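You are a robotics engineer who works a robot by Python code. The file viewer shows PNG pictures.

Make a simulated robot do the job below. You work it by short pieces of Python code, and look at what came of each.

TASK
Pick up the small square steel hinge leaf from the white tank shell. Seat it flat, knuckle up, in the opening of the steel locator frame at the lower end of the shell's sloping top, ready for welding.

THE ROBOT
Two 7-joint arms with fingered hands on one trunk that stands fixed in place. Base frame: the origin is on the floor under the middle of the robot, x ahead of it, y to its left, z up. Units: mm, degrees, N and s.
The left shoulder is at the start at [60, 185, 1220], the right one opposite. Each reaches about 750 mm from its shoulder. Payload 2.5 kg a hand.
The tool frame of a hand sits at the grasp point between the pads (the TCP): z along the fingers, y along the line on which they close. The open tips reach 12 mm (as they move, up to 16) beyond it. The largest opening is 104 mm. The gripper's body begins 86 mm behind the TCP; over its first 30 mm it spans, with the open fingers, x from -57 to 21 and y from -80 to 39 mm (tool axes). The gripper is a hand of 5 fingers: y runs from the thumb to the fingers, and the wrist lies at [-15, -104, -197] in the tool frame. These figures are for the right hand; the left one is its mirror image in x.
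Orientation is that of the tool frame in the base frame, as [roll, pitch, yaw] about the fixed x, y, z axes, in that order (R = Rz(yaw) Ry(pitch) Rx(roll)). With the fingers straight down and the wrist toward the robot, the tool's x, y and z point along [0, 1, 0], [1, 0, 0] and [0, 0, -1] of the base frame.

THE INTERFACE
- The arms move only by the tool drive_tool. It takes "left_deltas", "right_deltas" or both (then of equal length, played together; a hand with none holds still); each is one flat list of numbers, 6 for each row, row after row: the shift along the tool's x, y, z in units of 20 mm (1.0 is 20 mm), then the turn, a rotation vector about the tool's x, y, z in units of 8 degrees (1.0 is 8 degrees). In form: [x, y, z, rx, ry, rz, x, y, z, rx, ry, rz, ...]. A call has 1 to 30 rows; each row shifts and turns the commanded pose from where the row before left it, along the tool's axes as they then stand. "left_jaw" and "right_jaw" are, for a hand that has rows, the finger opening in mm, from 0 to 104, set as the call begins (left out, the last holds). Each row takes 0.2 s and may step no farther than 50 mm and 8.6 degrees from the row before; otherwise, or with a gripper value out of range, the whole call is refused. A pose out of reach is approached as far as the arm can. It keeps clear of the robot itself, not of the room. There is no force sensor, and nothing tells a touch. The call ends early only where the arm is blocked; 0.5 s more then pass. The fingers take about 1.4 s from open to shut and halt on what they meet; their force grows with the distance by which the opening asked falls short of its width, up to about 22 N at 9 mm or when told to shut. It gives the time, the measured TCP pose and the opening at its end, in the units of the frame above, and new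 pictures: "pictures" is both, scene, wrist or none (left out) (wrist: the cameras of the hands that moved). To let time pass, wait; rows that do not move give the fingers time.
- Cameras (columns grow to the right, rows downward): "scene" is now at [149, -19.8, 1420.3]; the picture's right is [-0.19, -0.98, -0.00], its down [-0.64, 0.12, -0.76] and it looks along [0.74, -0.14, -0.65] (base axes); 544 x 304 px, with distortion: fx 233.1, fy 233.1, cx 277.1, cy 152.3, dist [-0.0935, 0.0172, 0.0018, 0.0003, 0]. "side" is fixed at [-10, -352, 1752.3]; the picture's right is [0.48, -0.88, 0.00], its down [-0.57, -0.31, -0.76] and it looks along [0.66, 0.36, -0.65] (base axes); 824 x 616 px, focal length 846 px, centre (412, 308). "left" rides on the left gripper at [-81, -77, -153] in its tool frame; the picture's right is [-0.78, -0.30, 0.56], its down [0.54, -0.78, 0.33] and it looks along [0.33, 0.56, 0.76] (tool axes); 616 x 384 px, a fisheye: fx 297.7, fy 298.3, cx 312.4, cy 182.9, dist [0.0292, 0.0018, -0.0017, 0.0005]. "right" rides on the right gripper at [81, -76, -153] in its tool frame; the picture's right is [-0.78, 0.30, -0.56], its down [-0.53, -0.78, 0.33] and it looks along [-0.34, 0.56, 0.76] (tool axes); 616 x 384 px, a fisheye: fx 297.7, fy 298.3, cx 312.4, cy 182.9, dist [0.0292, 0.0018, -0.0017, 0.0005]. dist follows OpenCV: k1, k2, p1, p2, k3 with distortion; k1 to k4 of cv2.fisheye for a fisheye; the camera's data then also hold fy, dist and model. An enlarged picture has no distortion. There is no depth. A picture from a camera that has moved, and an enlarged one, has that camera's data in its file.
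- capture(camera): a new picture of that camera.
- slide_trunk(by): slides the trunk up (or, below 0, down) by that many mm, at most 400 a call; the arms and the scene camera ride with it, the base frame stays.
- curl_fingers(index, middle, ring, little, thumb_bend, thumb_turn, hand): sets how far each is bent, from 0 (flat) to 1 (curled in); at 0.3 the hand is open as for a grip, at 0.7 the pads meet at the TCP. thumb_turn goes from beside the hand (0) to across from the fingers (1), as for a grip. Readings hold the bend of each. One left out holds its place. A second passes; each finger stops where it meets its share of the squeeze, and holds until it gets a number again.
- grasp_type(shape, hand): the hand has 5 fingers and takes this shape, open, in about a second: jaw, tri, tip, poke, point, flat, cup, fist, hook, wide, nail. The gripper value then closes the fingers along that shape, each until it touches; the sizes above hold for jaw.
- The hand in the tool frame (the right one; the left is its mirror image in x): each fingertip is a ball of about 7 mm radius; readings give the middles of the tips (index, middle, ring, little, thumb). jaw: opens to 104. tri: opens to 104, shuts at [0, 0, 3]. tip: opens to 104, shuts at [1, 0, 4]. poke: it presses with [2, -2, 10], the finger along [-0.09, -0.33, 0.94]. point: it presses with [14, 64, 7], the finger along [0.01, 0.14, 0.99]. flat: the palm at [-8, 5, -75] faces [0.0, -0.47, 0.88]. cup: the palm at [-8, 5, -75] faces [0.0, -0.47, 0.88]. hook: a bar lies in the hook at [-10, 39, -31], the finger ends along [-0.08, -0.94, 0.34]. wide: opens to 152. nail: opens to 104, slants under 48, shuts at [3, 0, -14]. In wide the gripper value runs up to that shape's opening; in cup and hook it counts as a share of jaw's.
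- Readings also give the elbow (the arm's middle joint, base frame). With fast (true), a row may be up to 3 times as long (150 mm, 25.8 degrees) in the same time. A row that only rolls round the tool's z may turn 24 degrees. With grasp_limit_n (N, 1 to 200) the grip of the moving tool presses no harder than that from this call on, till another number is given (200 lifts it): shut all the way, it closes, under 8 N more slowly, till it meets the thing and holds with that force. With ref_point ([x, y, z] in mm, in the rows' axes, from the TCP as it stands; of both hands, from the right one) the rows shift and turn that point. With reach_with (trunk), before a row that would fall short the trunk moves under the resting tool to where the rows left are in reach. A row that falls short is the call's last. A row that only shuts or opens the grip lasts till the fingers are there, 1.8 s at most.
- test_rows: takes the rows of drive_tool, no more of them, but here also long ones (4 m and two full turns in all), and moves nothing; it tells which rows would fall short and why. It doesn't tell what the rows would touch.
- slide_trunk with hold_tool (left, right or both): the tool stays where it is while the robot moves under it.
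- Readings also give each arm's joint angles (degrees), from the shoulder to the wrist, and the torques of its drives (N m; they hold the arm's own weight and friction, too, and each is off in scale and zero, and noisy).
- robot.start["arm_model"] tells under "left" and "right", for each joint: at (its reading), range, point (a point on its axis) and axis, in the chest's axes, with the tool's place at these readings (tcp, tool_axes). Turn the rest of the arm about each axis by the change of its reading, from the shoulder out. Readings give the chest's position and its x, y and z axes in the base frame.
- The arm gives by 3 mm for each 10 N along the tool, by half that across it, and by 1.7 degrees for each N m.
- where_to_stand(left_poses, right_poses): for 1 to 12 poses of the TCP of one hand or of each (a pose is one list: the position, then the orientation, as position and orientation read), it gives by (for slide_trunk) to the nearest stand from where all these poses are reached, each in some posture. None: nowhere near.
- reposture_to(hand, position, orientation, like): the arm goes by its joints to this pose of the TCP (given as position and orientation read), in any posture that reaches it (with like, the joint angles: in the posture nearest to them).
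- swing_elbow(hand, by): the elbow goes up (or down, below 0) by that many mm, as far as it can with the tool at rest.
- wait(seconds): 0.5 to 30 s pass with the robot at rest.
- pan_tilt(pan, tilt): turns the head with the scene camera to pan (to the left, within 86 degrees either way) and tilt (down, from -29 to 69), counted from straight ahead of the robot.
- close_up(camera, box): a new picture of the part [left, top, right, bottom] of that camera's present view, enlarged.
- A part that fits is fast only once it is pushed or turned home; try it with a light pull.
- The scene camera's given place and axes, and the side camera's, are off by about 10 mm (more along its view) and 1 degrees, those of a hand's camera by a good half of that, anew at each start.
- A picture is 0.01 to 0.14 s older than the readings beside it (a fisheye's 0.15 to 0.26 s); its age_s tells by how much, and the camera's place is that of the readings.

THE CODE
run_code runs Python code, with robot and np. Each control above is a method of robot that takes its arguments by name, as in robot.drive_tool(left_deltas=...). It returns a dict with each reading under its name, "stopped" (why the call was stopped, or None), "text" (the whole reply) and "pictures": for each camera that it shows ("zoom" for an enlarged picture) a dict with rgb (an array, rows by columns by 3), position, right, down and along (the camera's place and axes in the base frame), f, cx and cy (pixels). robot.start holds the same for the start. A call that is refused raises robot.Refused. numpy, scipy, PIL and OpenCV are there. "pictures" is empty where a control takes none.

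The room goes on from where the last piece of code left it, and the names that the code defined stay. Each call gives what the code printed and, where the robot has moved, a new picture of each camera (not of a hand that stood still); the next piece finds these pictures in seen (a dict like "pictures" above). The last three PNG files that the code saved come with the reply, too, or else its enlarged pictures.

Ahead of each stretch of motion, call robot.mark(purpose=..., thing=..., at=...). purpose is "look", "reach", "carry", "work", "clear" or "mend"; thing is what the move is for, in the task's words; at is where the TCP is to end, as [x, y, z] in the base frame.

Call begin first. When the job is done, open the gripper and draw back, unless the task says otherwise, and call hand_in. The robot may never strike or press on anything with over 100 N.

Request:
begin()

```text
The code runs in /workdir/runs/start0.
clock: 0.0
left_position: [441.3, 50.1, 1309.3]
left_orientation: [-179.8, 0.0, 90.0]
left_opening: 103.6
left_shape: jaw
left_bend: [0.3, 0.3, 0.3, 0.3, 0.3, 0.97]
left_fingertips: [[-5.5, 58.4, 2.5], [10.9, 58.7, 3.9], [27.8, 59.7, -0.1], [42.5, 57.1, -19.1], [-0.5, -59.1, 1.8]]
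left_joint angles: [118.6, 20.9, -63.7, 85.7, 79.7, -112.3, 60.9]
left_joint torques: [9.71, 0.11, 3.44, -1.99, -0.56, 0.36, -0.12]
left_elbow: [285.2, 268.1, 1354.2]
right_position: [417.4, -349.3, 1278.3]
right_orientation: [-179.9, 0.0, 90.0]
right_opening: 103.5
right_shape: jaw
right_bend: [0.3, 0.3, 0.3, 0.3, 0.3, 0.97]
right_fingertips: [[5.6, 58.9, 3.1], [-10.9, 59.1, 3.6], [-27.8, 59.2, -0.4], [-42.6, 57.1, -19.0], [-0.2, -58.6, 2.2]]
right_joint angles: [-3.0, 120.1, 31.8, 90.4, 112.9, -78.4, 16.0]
right_joint torques: [5.4, 6.48, 4.66, -2.22, -0.25, 0.77, -0.01]
right_elbow: [85.3, -414.6, 1361.4]
trunk travel left (down, up): [-775.0, 75.0]
chest position: [4.2, -1.3, 1218.8]
chest axes: [[1.0, -0.0002, -0.0032], [0.0002, 1.0, 0.0014], [0.0032, -0.0014, 1.0]]
head pan, tilt: [-10.7, 40.5]
at 0 s; pictures: scene, right, left, side
```

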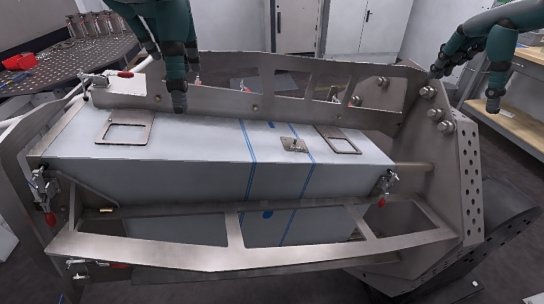

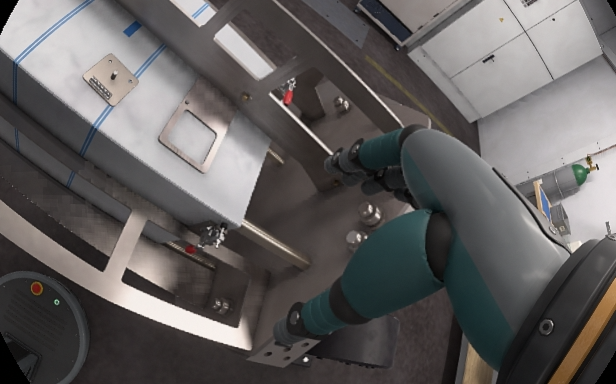

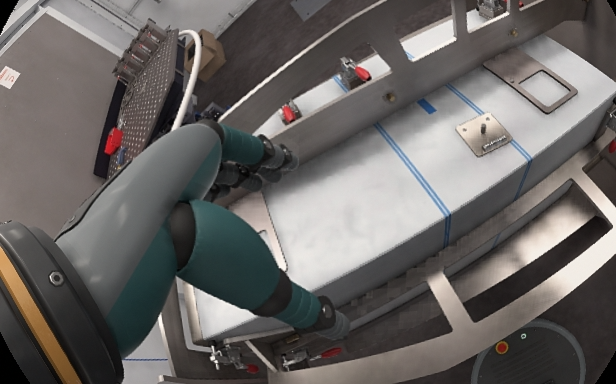

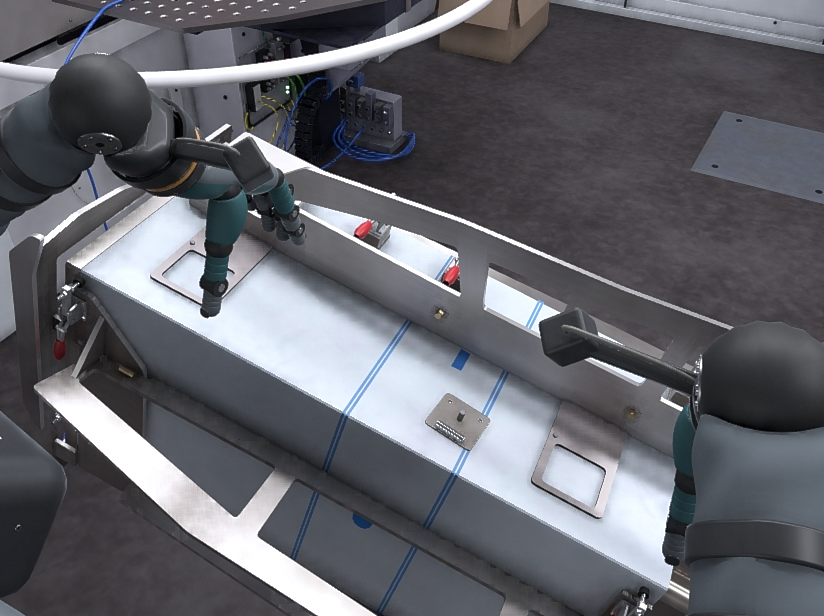

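```python
from PIL import Image
import cv2, json
print(robot.start.keys())
for k,v in robot.start['pictures'].items():
    print(k, {a:b for a,b in v.items() if a!='rgb'})
print(robot.start['arm_model'])
Z={}
def cu(name,cam,box):
    r=robot.close_up(camera=cam,box=box)
    p=r['pictures']['zoom']; Z[name]=p
    Image.fromarray(p['rgb']).save(name+'.png')
    print(name,p['rgb'].shape,{a:b for a,b in p.items() if a!='rgb'})
    return p
cu('s_leaf','side',[400,370,540,475])
cu('s_frame','side',[500,390,680,525])
cu('c_leaf','scene',[270,110,370,170])
```

```text
dict_keys(['stopped', 'text', 'clock', 'left_position', 'left_orientation', 'left_opening', 'left_shape', 'left_bend', 'left_fingertips', 'left_joint angles', 'left_joint torques', 'left_elbow', 'right_position', 'right_orientation', 'right_opening', 'right_shape', 'right_bend', 'right_fingertips', 'right_joint angles', 'right_joint torques', 'right_elbow', 'trunk travel left (down, up)', 'chest position', 'chest axes', 'head pan, tilt', 'pictures', 'arm_model'])
scene {'position': array([ 149. ,  -19.8, 1420.3]), 'right': array([-1.856e-01, -9.826e-01, -8.000e-04]), 'down': array([-0.6411,  0.1217, -0.7577]), 'along': array([ 0.7447, -0.1401, -0.6526]), 'f': 233.1, 'cx': 277.1, 'cy': 152.3, 'fy': 233.1, 'dist': array([-0.0935,  0.0172,  0.0018,  0.0003,  0.    ]), 'model': 'radial', 'age_s': 0.03}
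right {'position': array([ 341.3, -267.5, 1430.3]), 'right': array([ 0.2961, -0.7768,  0.5557]), 'down': array([-0.7773, -0.5341, -0.3325]), 'along': array([ 0.5551, -0.3335, -0.762 ]), 'f': 297.7, 'cx': 312.4, 'cy': 182.9, 'fy': 298.3, 'dist': array([ 0.0292,  0.0018, -0.0017,  0.0005]), 'model': 'fisheye', 'age_s': 0.205}
left {'position': array([ 363.6,  -32.7, 1460. ]), 'right': array([-0.297 , -0.7753, -0.5573]), 'down': array([-0.7778,  0.535 , -0.3297]), 'along': array([ 0.5539,  0.3355, -0.7621]), 'f': 297.7, 'cx': 312.4, 'cy': 182.9, 'fy': 298.3, 'dist': array([ 0.0292,  0.0018, -0.0017,  0.0005]), 'model': 'fisheye', 'age_s': 0.247}
side {'position': array([ -10. , -352. , 1752.3]), 'right': array([ 0.4812, -0.8766,  0.    ]), 'down': array([-0.5713, -0.3136, -0.7585]), 'along': array([ 0.6649,  0.3649, -0.6517]), 'f': 846.2, 'cx': 412.0, 'cy': 308.0, 'age_s': 0.046}
{'left': {'at': [118.63, 20.92, -63.7, 85.72, 79.66, -112.28, 60.94], 'range': [[-66.0, 170.0], [-23.0, 147.0], [-147.0, 147.0], [2.0, 144.0], [-164.0, 164.0], [-115.0, 115.0], [-172.0, 172.0]], 'point': [[56.1, 126.5, 0.0], [56.1, 186.7, -0.1], [122.4, 215.7, 36.3], [278.4, 266.6, 132.2], [305.0, 209.1, 187.3], [327.2, 69.0, 287.2], [360.5, 68.9, 243.4]], 'axis': [[0.0, -1.0, 0.0014], [-0.482, 0.0013, 0.8762], [-0.8184, -0.3577, -0.4497], [0.5707, -0.4149, -0.7086], [-0.1278, 0.8076, -0.5758], [-0.6955, -0.4868, -0.5284], [-0.6058, 0.0019, 0.7956]], 'slides': [False, False, False, False, False, False, False], 'tcp': [432.6, 53.6, 90.5], 'tool_axes': [[0.0001, 1.0, -0.0023], [1.0, -0.0001, 0.005], [0.005, -0.0023, -1.0]]}, 'right': {'at': [-2.98, 120.08, 31.79, 90.4, 112.91, -78.36, 16.02], 'range': [[-66.0, 170.0], [-23.0, 147.0], [-147.0, 147.0], [2.0, 144.0], [-164.0, 164.0], [-115.0, 115.0], [-172.0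, 172.0]], 'point': [[56.1, -123.1, 0.3], [56.1, -183.3, 0.4], [58.0, -253.3, 41.1], [80.1, -411.4, 144.2], [151.8, -406.6, 187.7], [302.8, -359.6, 258.8], [336.2, -359.7, 215.1]], 'axis': [[0.0, -1.0, 0.0014], [-0.9988, 0.0001, 0.0488], [0.0244, -0.8646, 0.5019], [-0.4903, 0.4272, 0.7597], [0.871, 0.2707, 0.4099], [0.219, -0.961, 0.1692], [0.6064, -0.0018, -0.7952]], 'slides': [False, False, False, False, False, False, False], 'tcp': [408.4, -345.1, 62.1], 'tool_axes': [[0.0004, 1.0, -0.0019], [1.0, -0.0004, 0.0057], [0.0057, -0.0019, -1.0]]}}
s_leaf (616, 824, 3) {'position': array([ -10. , -352. , 1752.3]), 'right': array([ 0.4812, -0.8766,  0.    ]), 'down': array([-0.5713, -0.3136, -0.7585]), 'along': array([ 0.6649,  0.3649, -0.6517]), 'f': 4964.5, 'cx': 71.7, 'cy': -363.7, 'age_s': 0.046}
s_frame (616, 824, 3) {'position': array([ -10. , -352. , 1752.3]), 'right': array([ 0.4812, -0.8766,  0.    ]), 'down': array([-0.5713, -0.3136, -0.7585]), 'along': array([ 0.6649,  0.3649, -0.6517]), 'f': 3861.3, 'cx': -400.2, 'cy': -374.2, 'age_s': 0.046}
c_leaf (307, 544, 3) {'position': array([ 149. ,  -19.8, 1420.3]), 'right': array([-1.856e-01, -9.826e-01, -8.000e-04]), 'down': array([-0.6411,  0.1217, -0.7577]), 'along': array([ 0.7447, -0.1401, -0.6526]), 'f': 1172.4, 'cx': 51.9, 'cy': 217.3, 'age_s': 0.03}
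at 0 s; pictures: s_leaf.png, s_frame.png, c_leaf.png
```

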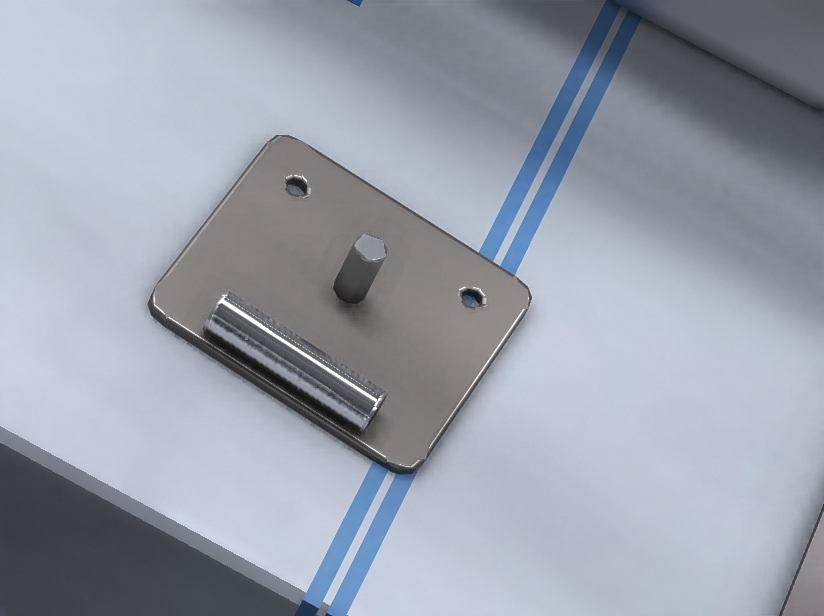

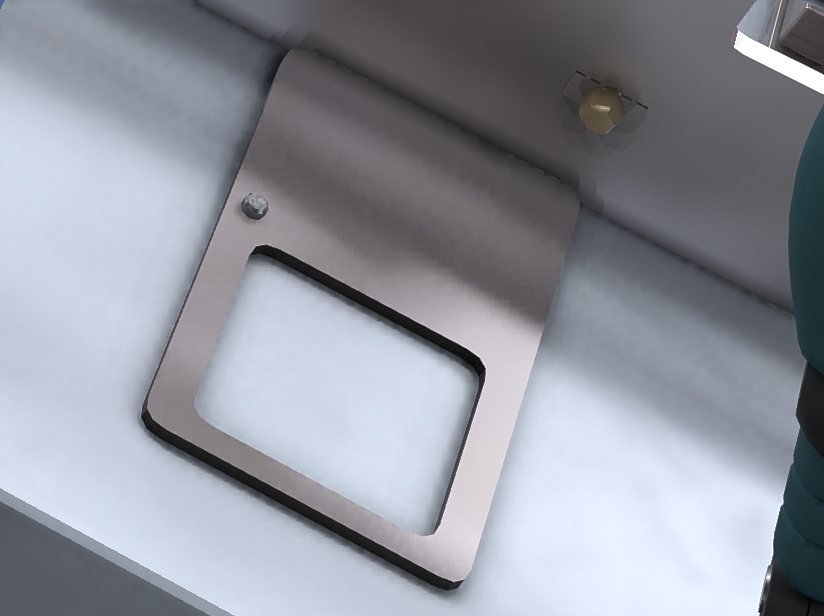

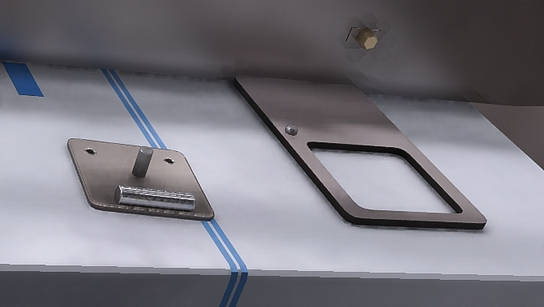

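```python
cu('r_leaf','right',[70,40,150,120])
cu('r_frame','right',[145,80,245,180])
cu('l_leaf','left',[445,100,525,165])
```

```text
r_leaf (616, 616, 3) {'position': array([ 341.3, -267.5, 1430.3]), 'right': array([ 0.2961, -0.7768,  0.5557]), 'down': array([-0.7773, -0.5341, -0.3325]), 'along': array([ 0.5551, -0.3335, -0.762 ]), 'f': 1172.5, 'cx': 1330.8, 'cy': 837.6, 'age_s': 0.205}
r_frame (616, 616, 3) {'position': array([ 341.3, -267.5, 1430.3]), 'right': array([ 0.2961, -0.7768,  0.5557]), 'down': array([-0.7773, -0.5341, -0.3325]), 'along': array([ 0.5551, -0.3335, -0.762 ]), 'f': 1466.8, 'cx': 953.3, 'cy': 607.3, 'age_s': 0.205}
l_leaf (616, 616, 3) {'position': array([ 363.6,  -32.7, 1460. ]), 'right': array([-0.297 , -0.7753, -0.5573]), 'down': array([-0.7778,  0.535 , -0.3297]), 'along': array([ 0.5539,  0.3355, -0.7621]), 'f': 1542.2, 'cx': -732.6, 'cy': 619.6, 'age_s': 0.247}
at 0 s; pictures: r_leaf.png, r_frame.png, l_leaf.png
```

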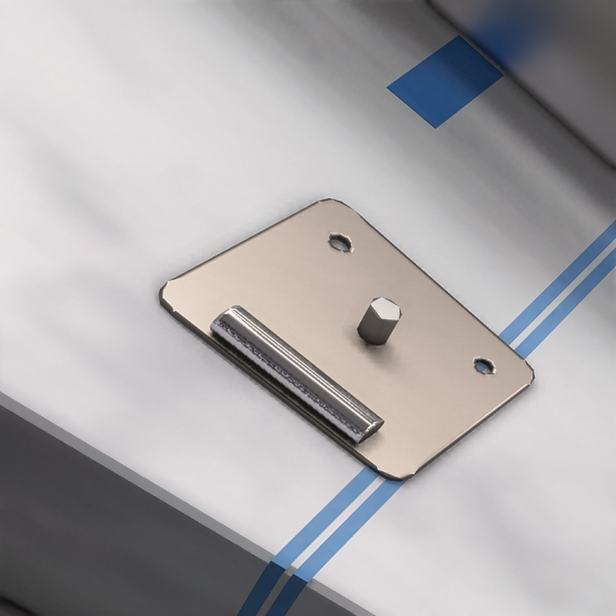

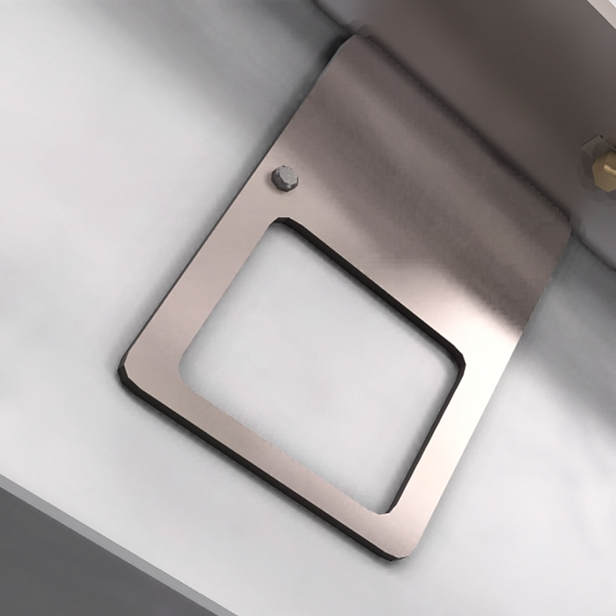

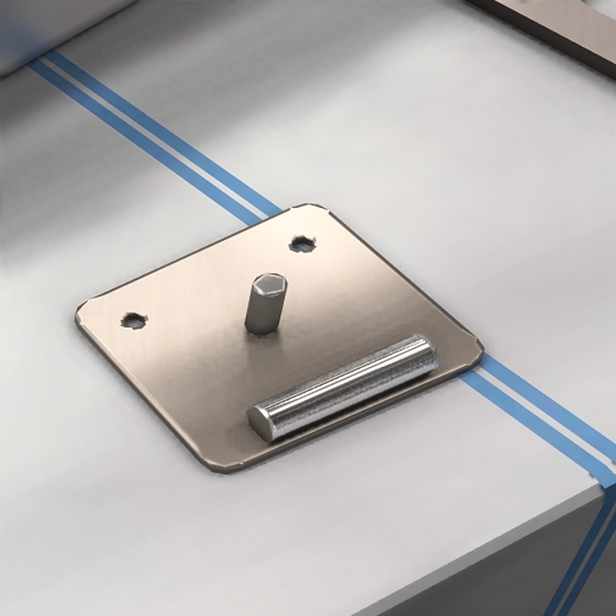

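```python
cu('l_frame','left',[475,40,595,125])
cu('s_frame2','side',[135,205,295,325])
cu('c_frame2','scene',[80,100,170,155])
```

```text
l_frame (616, 616, 3) {'position': array([ 363.6,  -32.7, 1460. ]), 'right': array([-0.297 , -0.7753, -0.5573]), 'down': array([-0.7778,  0.535 , -0.3297]), 'along': array([ 0.5539,  0.3355, -0.7621]), 'f': 700.6, 'cx': -427.1, 'cy': 646.9, 'age_s': 0.247}
s_frame2 (616, 824, 3) {'position': array([ -10. , -352. , 1752.3]), 'right': array([ 0.4812, -0.8766,  0.    ]), 'down': array([-0.5713, -0.3136, -0.7585]), 'along': array([ 0.6649,  0.3649, -0.6517]), 'f': 4343.9, 'cx': 1423.3, 'cy': 528.7, 'age_s': 0.046}
c_frame2 (307, 544, 3) {'position': array([ 149. ,  -19.8, 1420.3]), 'right': array([-1.856e-01, -9.826e-01, -8.000e-04]), 'down': array([-0.6411,  0.1217, -0.7577]), 'along': array([ 0.7447, -0.1401, -0.6526]), 'f': 1207.8, 'cx': 1104.9, 'cy': 293.5, 'age_s': 0.03}
at 0 s; pictures: l_frame.png, s_frame2.png, c_frame2.png
```

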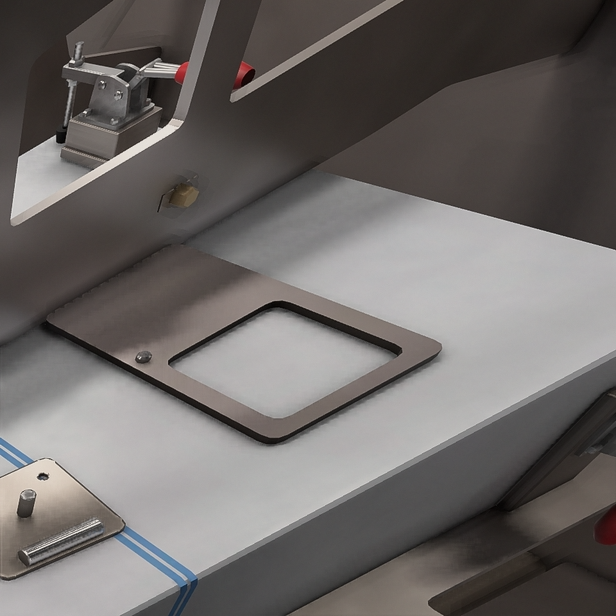

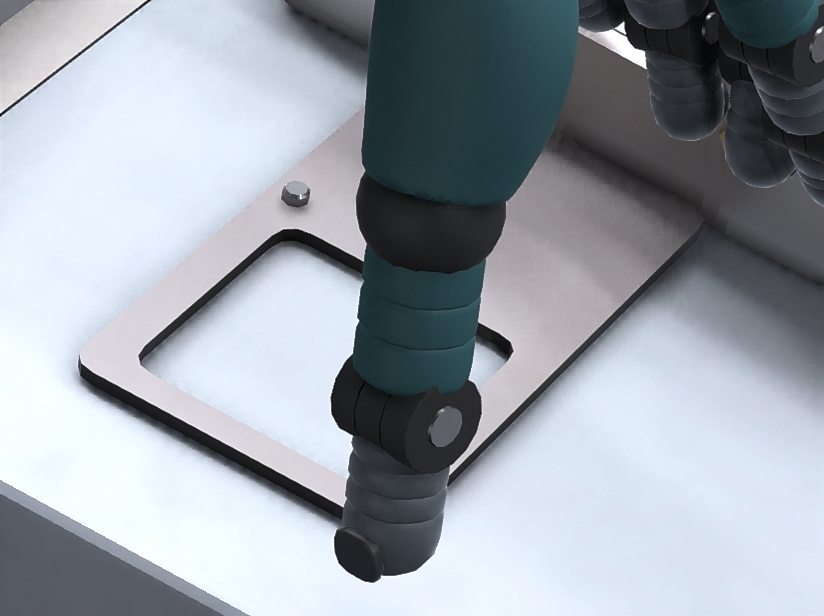

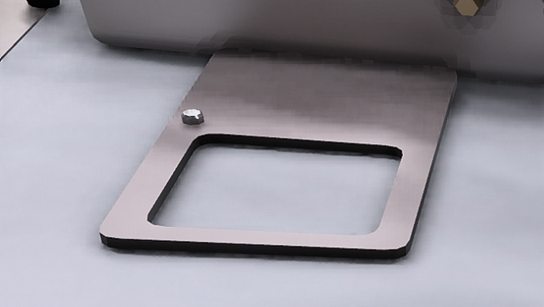

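```python
def ray(p,u,v):
    d=np.array(p['right'])*(u-p['cx'])/p['f']+np.array(p['down'])*(v-p['cy'])/p['f']+np.array(p['along'])
    return np.array(p['position'],float),d/np.linalg.norm(d)
def tri(obs):
    A=np.zeros((3,3));b=np.zeros(3);R=[]
    for n,(u,v) in obs.items():
        o,d=ray(Z[n],u,v);M=np.eye(3)-np.outer(d,d);A+=M;b+=M@o;R.append((n,o,M))
    X=np.linalg.solve(A,b)
    return X,{n:np.round(M@(X-o),1) for n,o,M in R}
np.set_printoptions(suppress=True,precision=2,linewidth=160)
O={'h1':dict(s_leaf=(297,185),r_leaf=(340,242),l_leaf=(134,320),c_leaf=(90,151)),
'h2':dict(s_leaf=(472,296),r_leaf=(484,366),l_leaf=(302,243),c_leaf=(169,160)),
'stud':dict(s_leaf=(370,246),r_leaf=(385,307),l_leaf=(270,284),c_leaf=(146,149)),
'bolt':dict(s_frame=(255,203),r_frame=(286,176),l_frame=(143,355),c_leaf=(291,128)),
'bolt2':dict(s_frame2=(295,189),c_frame2=(192,114))}
for k,o in O.items():
    print(k,*tri(o))
    oo={a:b for a,b in o.items() if a[0] in 'rl'}
    if len(oo)==2: print('   hands',*tri(oo))
```

```text
h1 [ 536.4  -101.83 1121.33] {'s_leaf': array([ 6.9, -1.1,  5.4]), 'r_leaf': array([-4.8, -4.1, -5.4]), 'l_leaf': array([-5.9, -1.4, -2.9]), 'c_leaf': array([3.8, 6.5, 2.9])}
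   hands [ 539.34  -99.37 1129.63] {'r_leaf': array([ 0., -0.,  0.]), 'l_leaf': array([-0.,  0., -0.])}
h2 [ 535.7  -136.74 1111.74] {'s_leaf': array([ 6.9, -1.5,  5.3]), 'r_leaf': array([-4.9, -4. , -4.8]), 'l_leaf': array([-6.1, -0.9, -2.9]), 'c_leaf': array([4. , 6.4, 2.4])}
   hands [ 538.7  -134.17 1120.01] {'r_leaf': array([ 0.2, -0. ,  0.1]), 'l_leaf': array([-0.2,  0. , -0.1])}
stud [ 522.78 -122.43 1129.48] {'s_leaf': array([ 6.9, -1.2,  5.3]), 'r_leaf': array([-4.9, -4.1, -5.2]), 'l_leaf': array([-5.9, -1. , -2.7]), 'c_leaf': array([3.9, 6.4, 2.6])}
   hands [ 525.75 -119.89 1137.81] {'r_leaf': array([ 0.1, -0. ,  0. ]), 'l_leaf': array([-0.1,  0. , -0. ])}
bolt [ 570.88 -207.08 1094.07] {'s_frame': array([ 7.1, -2. ,  5.7]), 'r_frame': array([-5.2, -3.6, -4.4]), 'l_frame': array([-6.5, -0.3, -3.7]), 'c_leaf': array([4.6, 5.9, 2.4])}
   hands [ 573.89 -204.29 1102.57] {'r_frame': array([ 0.5, -0.1,  0.3]), 'l_frame': array([-0.5,  0.1, -0.3])}
bolt2 [ 512.66  198.38 1221.45] {'s_frame2': array([ 0.1, -1.3, -1.3]), 'c_frame2': array([-0.1,  1.3,  1.3])}
at 0 s; pictures: none, as the robot has not moved
```

```python
cu('s_patch','side',[390,290,530,395])
cu('l_patch','left',[370,70,480,150])
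cu('r_patch','right',[95,0,195,80])
```

```text
s_patch (616, 824, 3) {'position': array([ -10. , -352. , 1752.3]), 'right': array([ 0.48, -0.88,  0.  ]), 'down': array([-0.57, -0.31, -0.76]), 'along': array([ 0.66,  0.36, -0.65]), 'f': 4964.5, 'cx': 130.4, 'cy': 105.6, 'age_s': 0.046}
l_patch (616, 616, 3) {'position': array([ 363.6,  -32.7, 1460. ]), 'right': array([-0.3 , -0.78, -0.56]), 'down': array([-0.78,  0.54, -0.33]), 'along': array([ 0.55,  0.34, -0.76]), 'f': 1338.6, 'cx': -263.3, 'cy': 678.3, 'age_s': 0.247}
r_patch (616, 616, 3) {'position': array([ 341.3, -267.5, 1430.3]), 'right': array([ 0.3 , -0.78,  0.56]), 'down': array([-0.78, -0.53, -0.33]), 'along': array([ 0.56, -0.33, -0.76]), 'f': 1035.1, 'cx': 1061.7, 'cy': 948.6, 'age_s': 0.205}
at 0 s; pictures: s_patch.png, l_patch.png, r_patch.png
```

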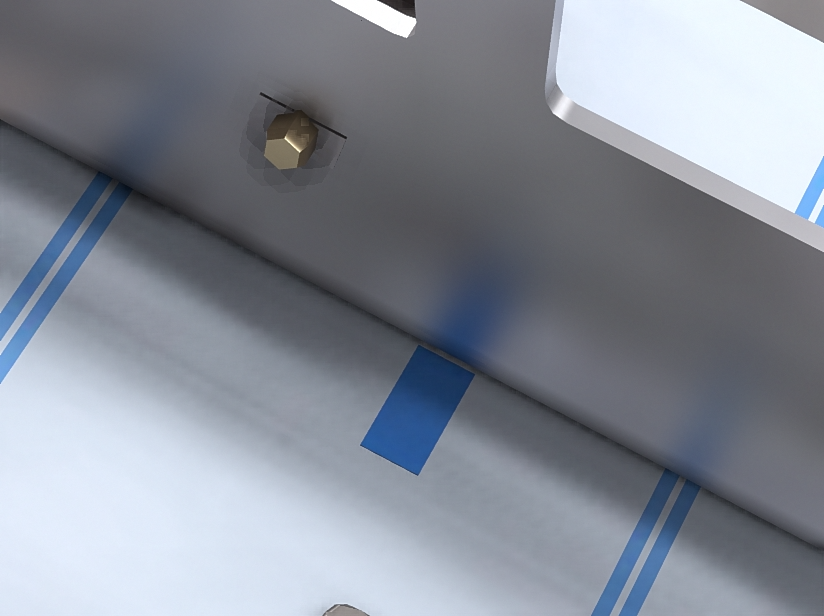

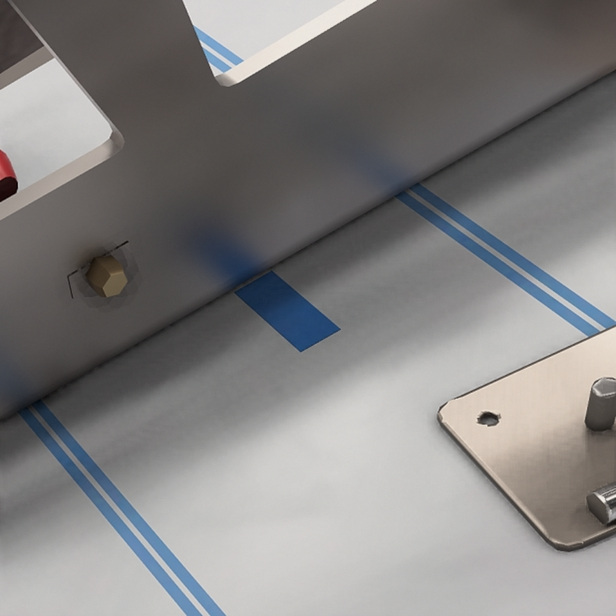

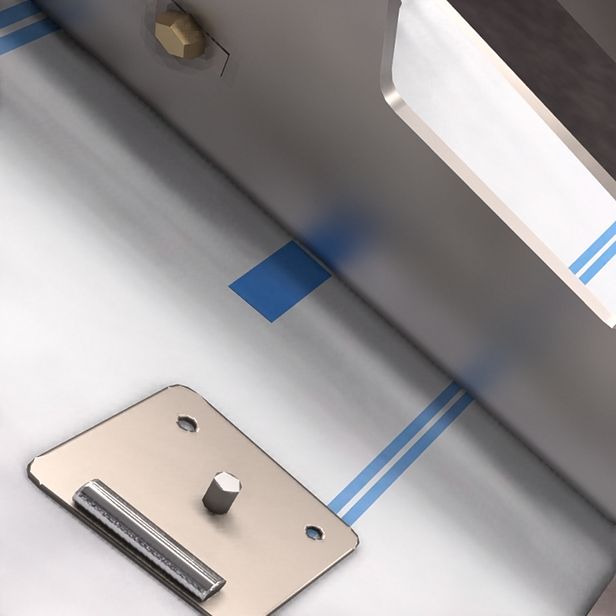

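```python
cu('c_wide','scene',[225,50,445,200])
cu('s_wide','side',[400,230,720,560])
cu('r_wide','right',[60,0,340,260])
```

```text
c_wide (307, 544, 3) {'position': array([ 149. ,  -19.8, 1420.3]), 'right': array([-0.19, -0.98, -0.  ]), 'down': array([-0.64,  0.12, -0.76]), 'along': array([ 0.74, -0.14, -0.65]), 'f': 447.8, 'cx': 150.6, 'cy': 211.1, 'age_s': 0.03}
s_wide (616, 824, 3) {'position': array([ -10. , -352. , 1752.3]), 'right': array([ 0.48, -0.88,  0.  ]), 'down': array([-0.57, -0.31, -0.76]), 'along': array([ 0.66,  0.36, -0.65]), 'f': 1579.6, 'cx': 135.7, 'cy': 145.6, 'age_s': 0.046}
r_wide (616, 616, 3) {'position': array([ 341.3, -267.5, 1430.3]), 'right': array([ 0.3 , -0.78,  0.56]), 'down': array([-0.78, -0.53, -0.33]), 'along': array([ 0.56, -0.33, -0.76]), 'f': 436.8, 'cx': 569.9, 'cy': 438.9, 'age_s': 0.205}
at 0 s; pictures: c_wide.png, s_wide.png, r_wide.png
```

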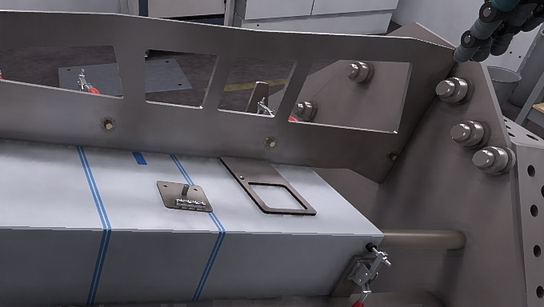

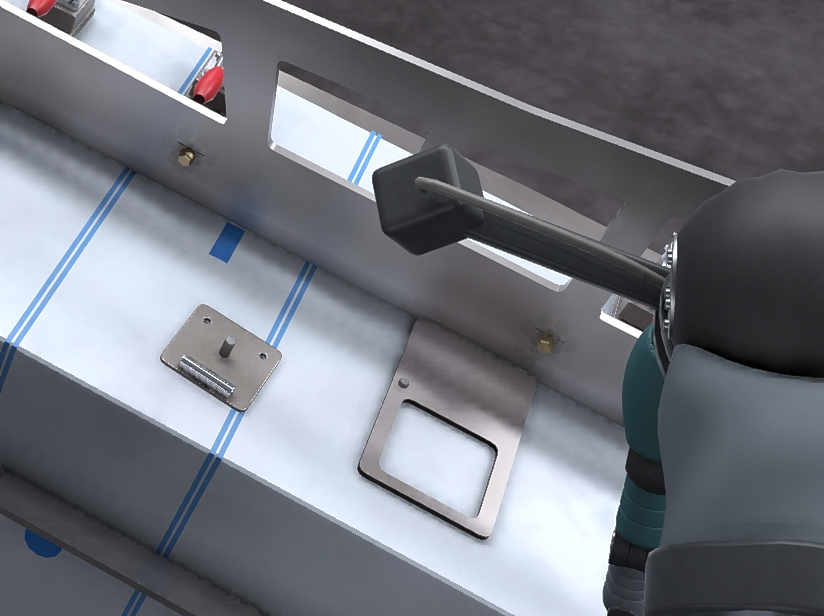

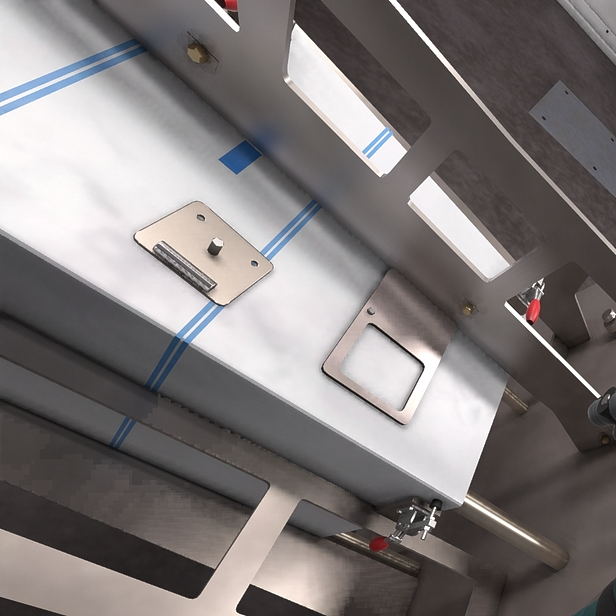

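```python
from scipy.optimize import least_squares
from scipy.spatial.transform import Rotation as Rot
O.update({
'pFL':dict(s_patch=(419,346),l_patch=(235,292),r_patch=(292,240),r_leaf=(459,36),c_leaf=(2,62)),
'pFR':dict(s_patch=(474,375),l_patch=(271,271),r_patch=(331,275),r_leaf=(504,75),c_leaf=(26,64)),
'pNL':dict(s_patch=(360,445),l_patch=(301,351),r_patch=(228,287),r_leaf=(387,88),c_leaf=(18,94)),
'pNR':dict(s_patch=(418,475),l_patch=(341,329),r_patch=(271,322),r_leaf=(436,128),c_leaf=(43,97)),
'br1':dict(s_patch=(283,154),l_patch=(114,283),r_patch=(171,39)),
'br2':dict(s_frame=(597,118),l_frame=(188,197),c_leaf=(371,41)),
'ln2':dict(r_leaf=(289,565),l_leaf=(608,478),c_leaf=(239,270),s_leaf=(320,596)),
})
def camof(n): return n[0]
def pose(p,e):
    R=np.array([p['right'],p['down'],p['along']],float).T
    U,_,Vt=np.linalg.svd(R);R=U@Vt
    return np.array(p['position'],float)+R@e[:3], R@Rot.from_rotvec(np.radians(e[3:])).as_matrix()
def proj(p,e,X):
    o,R=pose(p,e);c=(np.atleast_2d(X)-o)@R
    return np.c_[c[:,0]/c[:,2]*p['f']+p['cx'],c[:,1]/c[:,2]*p['f']+p['cy']]
SIG={'s':[6,6,10,.7,.7,.7],'c':[6,6,10,.7,.7,.7],'r':[3.5,3.5,5,.4,.4,.4],'l':[3.5,3.5,5,.4,.4,.4]}
def BA(O,verbose=True):
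    names=list(O);cams='scrl'
    x0=np.r_[np.zeros(24),np.concatenate([tri(O[k])[0] for k in names])]
    def res(x):
        E={c:x[6*i:6*i+6] for i,c in enumerate(cams)};r=[]
        for c in cams:r+=list(E[c]/SIG[c])
        for j,k in enumerate(names):
            X=x[24+3*j:27+3*j]
            for n,uv in O[k].items(): r+=list((proj(Z[n],E[camof(n)],X)[0]-uv)/1.0)
        return np.array(r)
    s=least_squares(res,x0,loss='soft_l1');x=s.x
    E={c:x[6*i:6*i+6] for i,c in enumerate(cams)};P={k:x[24+3*j:27+3*j] for j,k in enumerate(names)}
    if verbose:
        for c in cams:print(c,E[c])
        for k in names:print(k,P[k],{n:np.round(proj(Z[n],E[camof(n)],P[k])[0]-uv,1).tolist() for n,uv in O[k].items()})
    return E,P
E,P=BA(O)
```

```text
s [ 0.02 -3.5  -6.32  0.67  0.23 -0.23]
c [-4.44 -4.41 -2.36  0.57 -0.51  0.26]
r [-1.16  0.26  0.88 -0.15  0.15 -0.28]
l [ 2.95  0.    0.07 -0.12 -0.1   0.17]
h1 [ 538.01 -100.57 1127.29] {'s_leaf': [-0.1, -0.3], 'r_leaf': [0.0, 0.2], 'l_leaf': [0.0, 0.0], 'c_leaf': [0.2, 0.2]}
h2 [ 537.34 -135.31 1117.8 ] {'s_leaf': [0.1, -0.2], 'r_leaf': [0.3, -0.3], 'l_leaf': [0.2, 0.5], 'c_leaf': [0.2, 0.3]}
stud [ 524.36 -121.1  1135.44] {'s_leaf': [0.0, -1.2], 'r_leaf': [0.0, 1.0], 'l_leaf': [0.0, 0.4], 'c_leaf': [0.1, 0.1]}
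bolt [ 572.69 -205.33 1099.94] {'s_frame': [-0.5, -0.3], 'r_frame': [0.6, 0.1], 'l_frame': [-0.2, 0.7], 'c_leaf': [1.0, 0.1]}
bolt2 [ 531.86  213.6  1222.5 ] {'s_frame2': [0.1, 0.1], 'c_frame2': [-0.2, -0.1]}
pFL [ 615.63  -74.73 1126.17] {'s_patch': [-0.4, 0.4], 'l_patch': [-0.2, -0.7], 'r_patch': [0.1, 0.5], 'r_leaf': [0.0, -0.5], 'c_leaf': [0.1, -0.0]}
pFR [ 616.9   -85.83 1122.77] {'s_patch': [0.0, 0.2], 'l_patch': [0.1, -0.8], 'r_patch': [0.3, 0.2], 'r_leaf': [-0.6, -0.1], 'c_leaf': [-0.8, 0.1]}
pNL [ 585.09  -77.82 1127.59] {'s_patch': [0.4, 0.4], 'l_patch': [-0.2, 0.3], 'r_patch': [0.3, -0.6], 'r_leaf': [-0.2, -0.5], 'c_leaf': [1.0, 0.8]}
pNR [ 586.08  -89.18 1124.5 ] {'s_patch': [-0.2, 0.3], 'l_patch': [-0.6, -0.4], 'r_patch': [0.3, 0.2], 'r_leaf': [-0.5, 0.1], 'c_leaf': [0.6, -0.6]}
br1 [ 608.79  -48.48 1168.11] {'s_patch': [0.2, -1.1], 'l_patch': [0.3, 0.6], 'r_patch': [-0.3, 0.6]}
br2 [ 628.93 -266.02 1106.54] {'s_frame': [0.1, 0.0], 'l_frame': [0.4, 0.3], 'c_leaf': [-0.8, -0.4]}
ln2 [ 464.68 -142.09 1118.37] {'r_leaf': [-0.4, -0.8], 'l_leaf': [0.2, -1.0], 'c_leaf': [-4.1, -0.3], 's_leaf': [0.0, 2.3]}
at 0 s; pictures: none, as the robot has not moved
```

```python
def bp(n,uv,p0,nn,e=None):
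    p=Z[n];o,R=pose(p,E[camof(n)] if e is None else e)
    d=R@np.array([(uv[0]-p['cx'])/p['f'],(uv[1]-p['cy'])/p['f'],1]);return o+d*((p0-o)@nn)/(d@nn)
pts=np.array([P[k] for k in ['pFL','pFR','pNL','pNR','ln2']]+[P['h1']-[0,0,3],P['h2']-[0,0,3],P['bolt']-[0,0,9]])
c0=pts.mean(0);N=np.linalg.svd(pts-c0)[2][2];N*=np.sign(N[2]);print(N,np.degrees(np.arccos(N[2])),(pts-c0)@N)
ax=P['bolt2']-P['bolt'];print(ax/np.linalg.norm(ax))
U=-(ax-N*(ax@N));U/=np.linalg.norm(U);V=np.cross(N,U);print(U,V)
def rect(n,c,U,V,half=60,s=5,e=None):
    g=(np.arange(int(2*half*s))+.5)/s-half
    uu,vv=np.meshgrid(g,-g);X=c+uu[...,None]*U+vv[...,None]*V
    q=proj(Z[n],E[camof(n)] if e is None else e,X.reshape(-1,3)).reshape(uu.shape+(2,)).astype(np.float32)
    return cv2.remap(Z[n]['rgb'],q[...,0],q[...,1],cv2.INTER_CUBIC)
cl=bp('s_leaf',(340,303),P['h1'],N);cf=bp('s_frame',(340,390),c0+5*N,N);print(cl,cf)
Image.fromarray(np.hstack([rect(n,cl,U,V,45,6) for n in['s_leaf','r_leaf','l_leaf']])).save('a.png')
Image.fromarray(np.hstack([rect(n,cf,U,V,54,5) for n in['s_frame','r_frame','l_frame']])).save('b.png')
```

```text
[ 0.08 -0.28  0.96] 16.99205227161885 [ 0.01 -0.01 -0.08  0.25  0.07 -0.41  0.27 -0.1 ]
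[-0.09  0.96  0.28]
[ 0.09 -0.95 -0.29] [ 0.99  0.11 -0.05]
[ 519.89 -118.13 1123.55] [ 540.74 -239.07 1088.86]
at 0 s; pictures: a.png, b.png
```

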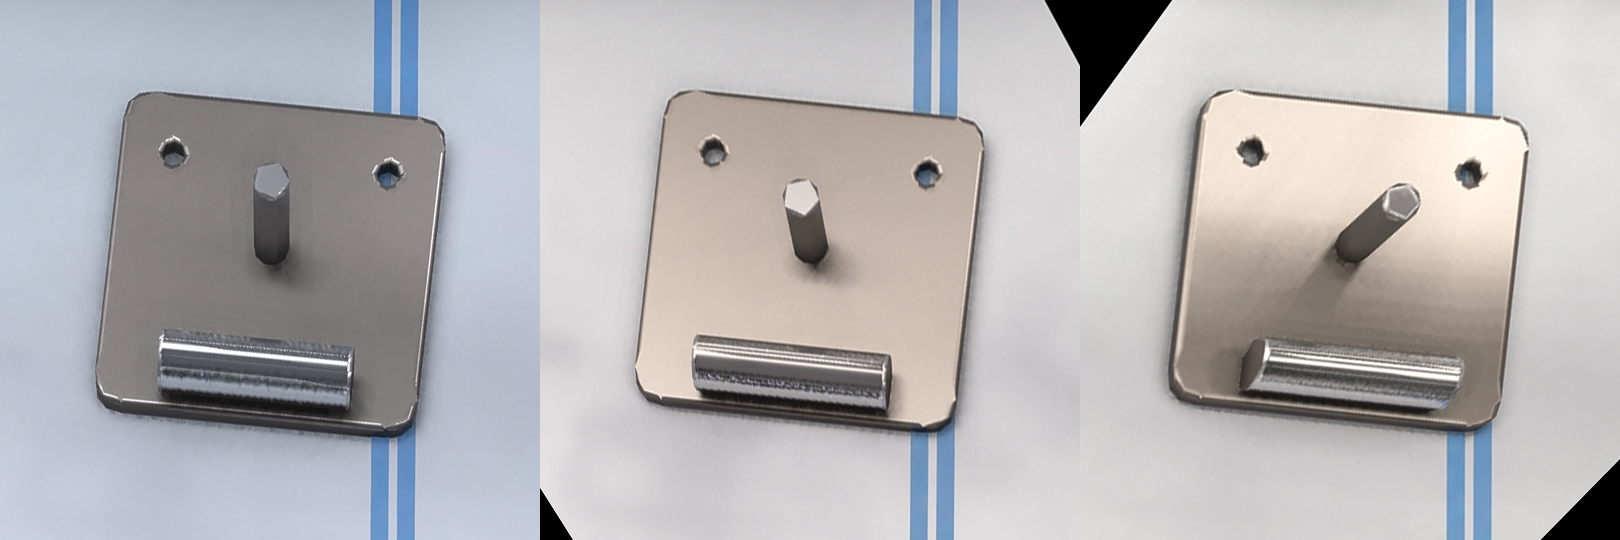

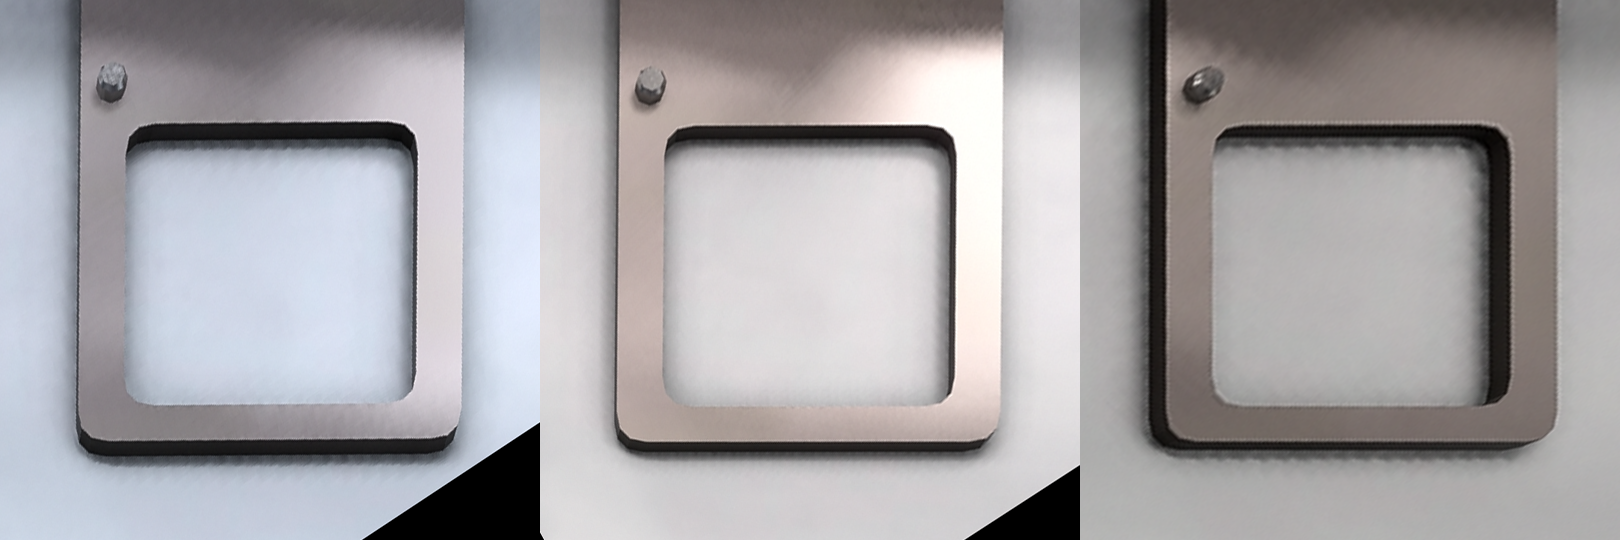

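```python
cu('r_fing','right',[310,130,410,210])
cu('r_thumb','right',[255,285,335,365])
cu('c_rhand','scene',[420,30,520,120])
```

```text
r_fing (616, 616, 3) {'position': array([ 341.3, -267.5, 1430.3]), 'right': array([ 0.3 , -0.78,  0.56]), 'down': array([-0.78, -0.53, -0.33]), 'along': array([ 0.56, -0.33, -0.76]), 'f': 1758.6, 'cx': 13.9, 'cy': 387.6, 'age_s': 0.205}
r_thumb (616, 616, 3) {'position': array([ 341.3, -267.5, 1430.3]), 'right': array([ 0.3 , -0.78,  0.56]), 'down': array([-0.78, -0.53, -0.33]), 'along': array([ 0.56, -0.33, -0.76]), 'f': 1790.6, 'cx': 428.6, 'cy': -636.2, 'age_s': 0.205}
c_rhand (307, 544, 3) {'position': array([ 149. ,  -19.8, 1420.3]), 'right': array([-0.19, -0.98, -0.  ]), 'down': array([-0.64,  0.12, -0.76]), 'along': array([ 0.74, -0.14, -0.65]), 'f': 683.5, 'cx': -346.3, 'cy': 406.0, 'age_s': 0.03}
at 0 s; pictures: r_fing.png, r_thumb.png, c_rhand.png
```

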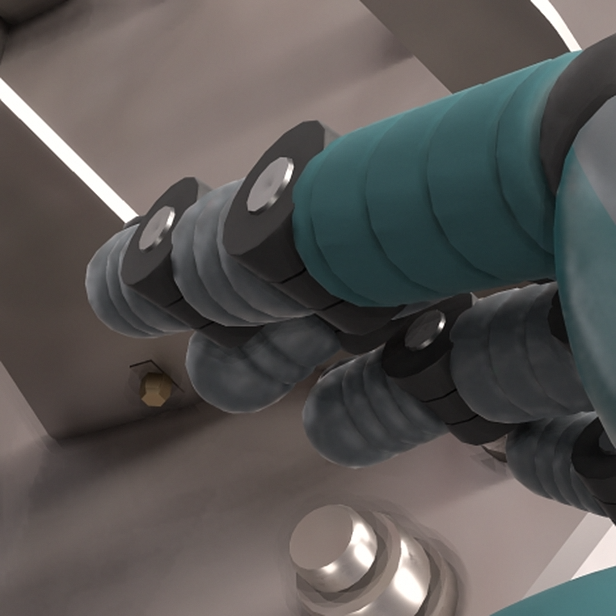

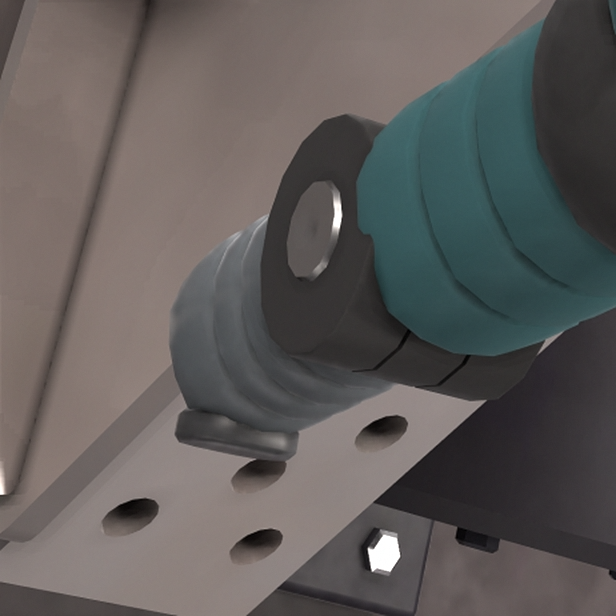

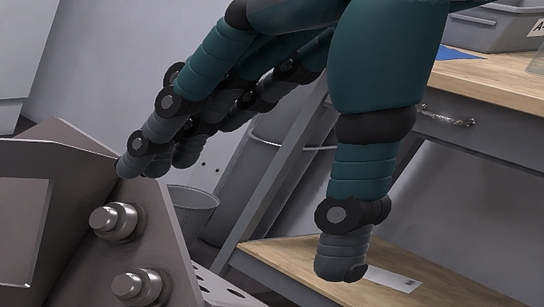

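```python
from scipy.ndimage import map_coordinates, gaussian_filter
def gray(n): return gaussian_filter(Z[n]['rgb'].astype(float).mean(2),0.8)
def edge_obs(n,e,A,B,k=14,rng=7,pol=0,out=None,mind=3):
    # A,B 3D ends ; out: 3D direction defining sign of the normal
    g=gray(n);res=[]
    t=np.linspace(0,1,k);X=A+t[:,None]*(B-A);q=proj(Z[n],e,X)
    d=q[-1]-q[0];d/=np.linalg.norm(d);nr=np.array([-d[1],d[0]])
    if out is not None and (proj(Z[n],e,X[0]+out)[0]-q[0])@nr<0:nr=-nr
    s=np.arange(-rng,rng+.01,.25)
    for ti,qi in zip(t,q):
        if not(8<qi[0]<g.shape[1]-8 and 8<qi[1]<g.shape[0]-8):continue
        pr=np.mean([map_coordinates(g,[(qi[1]+s*nr[1]+w*d[1]),(qi[0]+s*nr[0]+w*d[0])],order=1) for w in(-3,-1.5,0,1.5,3)],0)
        gr=np.gradient(pr,.25);gr=np.abs(gr) if pol==0 else gr*pol
        i=np.argmax(gr)
        if gr[i]>mind and 0<i<len(s)-1:res.append((ti,qi+s[i]*nr,nr))
    return res
def T_of(x,R0,p0): return p0+R0@x[:3],R0@Rot.from_rotvec(np.radians(x[3:6])).as_matrix()
def frame_edges(W,D,T,ol,orr,of):
    a,b=W/2,D/2;m=7
    return {'far_t':([-a+m,b,T],[a-m,b,T],[0,1,0],1),'far_b':([-a+m,b,0],[a-m,b,0],[0,1,0],-1),
    'near_t':([-a+m,-b,T],[a-m,-b,T],[0,-1,0],0),
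    'left_t':([-a,-b+m,T],[-a,b-m,T],[-1,0,0],0),
    'right_t':([a,-b+m,T],[a,b-m,T],[1,0,0],1),'right_b':([a,-b+m,0],[a,b-m,0],[1,0,0],-1),
    'of_t':([-a,-of,T],[a,-of,T],[0,-1,0],-1),'of_b':([-a,-of,0],[a,-of,0],[0,-1,0],1),
    'or_t':([orr,-b,T],[orr,b+40,T],[1,0,0],0),'ol_b':([-ol,-b,0],[-ol,b+30,0],[-1,0,0],1)}
def fit(model,x0,R0,p0,views,free=None,iters=3,rng=(8,5,3),skip=(),prior=None):
    x=np.array(x0,float);free=list(range(len(x))) if free is None else free
    for it in range(iters):
        p,R=T_of(x,R0,p0);obs=[]
        for n in views:
            for k,(A,B,out,pol) in model(*x[6:]).items():
                if (n,k) in skip:continue
                for t,q,nr in edge_obs(n,E[camof(n)],p+R@A,p+R@B,rng=rng[it],pol=pol,out=R@np.array(out,float)):obs.append((n,k,t,q,nr))
        def res(y):
            xx=x.copy();xx[free]=y;p,R=T_of(xx,R0,p0);M=model(*xx[6:]);r=[]
            for n in views:
                oo=[o for o in obs if o[0]==n]
                if not oo: continue
                X=np.array([p+R@(np.array(M[k][0])*(1-t)+np.array(M[k][1])*t) for _,k,t,_,_ in oo])
                r+=list(((proj(Z[n],E[camof(n)],X)-np.array([o[3] for o in oo]))*np.array([o[4] for o in oo])).sum(1))
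            if prior is not None:r+=list(prior(xx))
            return np.array(r)
        s=least_squares(res,x[free],loss='soft_l1',f_scale=.5);x[free]=s.x
    r=res(s.x);print('rms',np.sqrt(np.mean(r**2)).round(2),len(r),'x',x)
    return x,T_of(x,R0,p0),obs
def draw(n,model,dims,p,R,obs=None,e=None):
    im=Z[n]['rgb'].copy()
    for k,(A,B,_,_) in model(*dims).items():
        q=proj(Z[n],E[camof(n)] if e is None else e,np.array([p+R@A,p+R@B]));cv2.line(im,tuple((q[0]*16).astype(int)),tuple((q[1]*16).astype(int)),(0,255,0),1,cv2.LINE_AA,4)
    if obs:
        for o in obs:
            if o[0]==n:cv2.circle(im,tuple(np.round(o[3]).astype(int)),1,(255,0,0),-1)
    return im
R0=np.c_[U,V,N];p0=cf-4*N+0.2*U+1*V
xf,(pF,RF),obs=fit(frame_edges,[0,0,0,0,0,0,58,56,4,38.5,38.5,35],R0,p0,['s_frame','r_frame','l_frame','c_leaf'])
print(pF,RF.T)
Image.fromarray(np.hstack([draw(n,frame_edges,xf[6:],pF,RF,obs) for n in['s_frame','r_frame','l_frame']])).save('a.png')
def leaf_edges(W,D,T):
    a,b=W/2,D/2;m=7
    return {'far':([-a+m,b,T-.5],[a-m,b,T-.5],[0,1,0],1),'near':([-a+m,-b,0.3],[a-m,-b,0.3],[0,-1,0],1),
    'left':([-a,-b+m,0.5],[-a,b-m,0.5],[-1,0,0],1),'right':([a,-b+m,T-.5],[a,b-m,T-.5],[1,0,0],1)}
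R0l=RF@Rot.from_euler('z',-5.7,degrees=True).as_matrix();p0l=cl-3*N+1.5*V
xl,(pL,RL),obs=fit(leaf_edges,[0,0,0,0,0,0,54,52,3],R0l,p0l,['s_leaf','r_leaf','l_leaf','c_leaf'])
print(pL,RL.T,(pL-pF)@RF)
for k in['h1','h2','stud']:print(k,(P[k]-pL)@RL)
for k in['pFL','pFR','pNL','pNR','ln2','bolt','bolt2','br1','br2']:print(k,(P[k]-pF)@RF)
Image.fromarray(np.hstack([draw(n,leaf_edges,xl[6:],pL,RL,obs) for n in['s_leaf','r_leaf','l_leaf']])).save('b.png')
```

```text
rms 1.03 515 x [-0.55 -1.33  2.05  0.2  -0.67 -0.3  58.35 55.84  3.68 38.04 38.23 34.93]
[ 540.23 -238.23 1087.11] [[ 0.09 -0.96 -0.28]
 [ 0.99  0.1  -0.04]
 [ 0.07 -0.27  0.96]]
rms 0.69 224 x [-0.04  0.15  1.2   0.03  0.01 -0.25 54.47 51.97  2.58]
[ 521.39 -117.41 1121.77] [[-0.02 -0.96 -0.27]
 [ 1.    0.   -0.07]
 [ 0.07 -0.27  0.96]] [-126.87   -7.65   -0.86]
h1 [-17.95  16.25   1.91]
h2 [18.06 16.12  2.19]
stud [-0.2   1.96 14.33]
pFL [-160.61   90.25   -1.46]
pFR [-148.93   90.51   -1.62]
pNL [-160.74   59.53   -1.45]
pNR [-148.92   59.46   -1.25]
ln2 [-107.31  -66.41   -1.49]
bolt [-32.17  35.12   5.71]
bolt2 [-470.56   32.85    6.78]
br1 [-197.95   84.32   31.19]
br2 [29.03 84.35 32.55]
at 0 s; pictures: none, as the robot has not moved
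```

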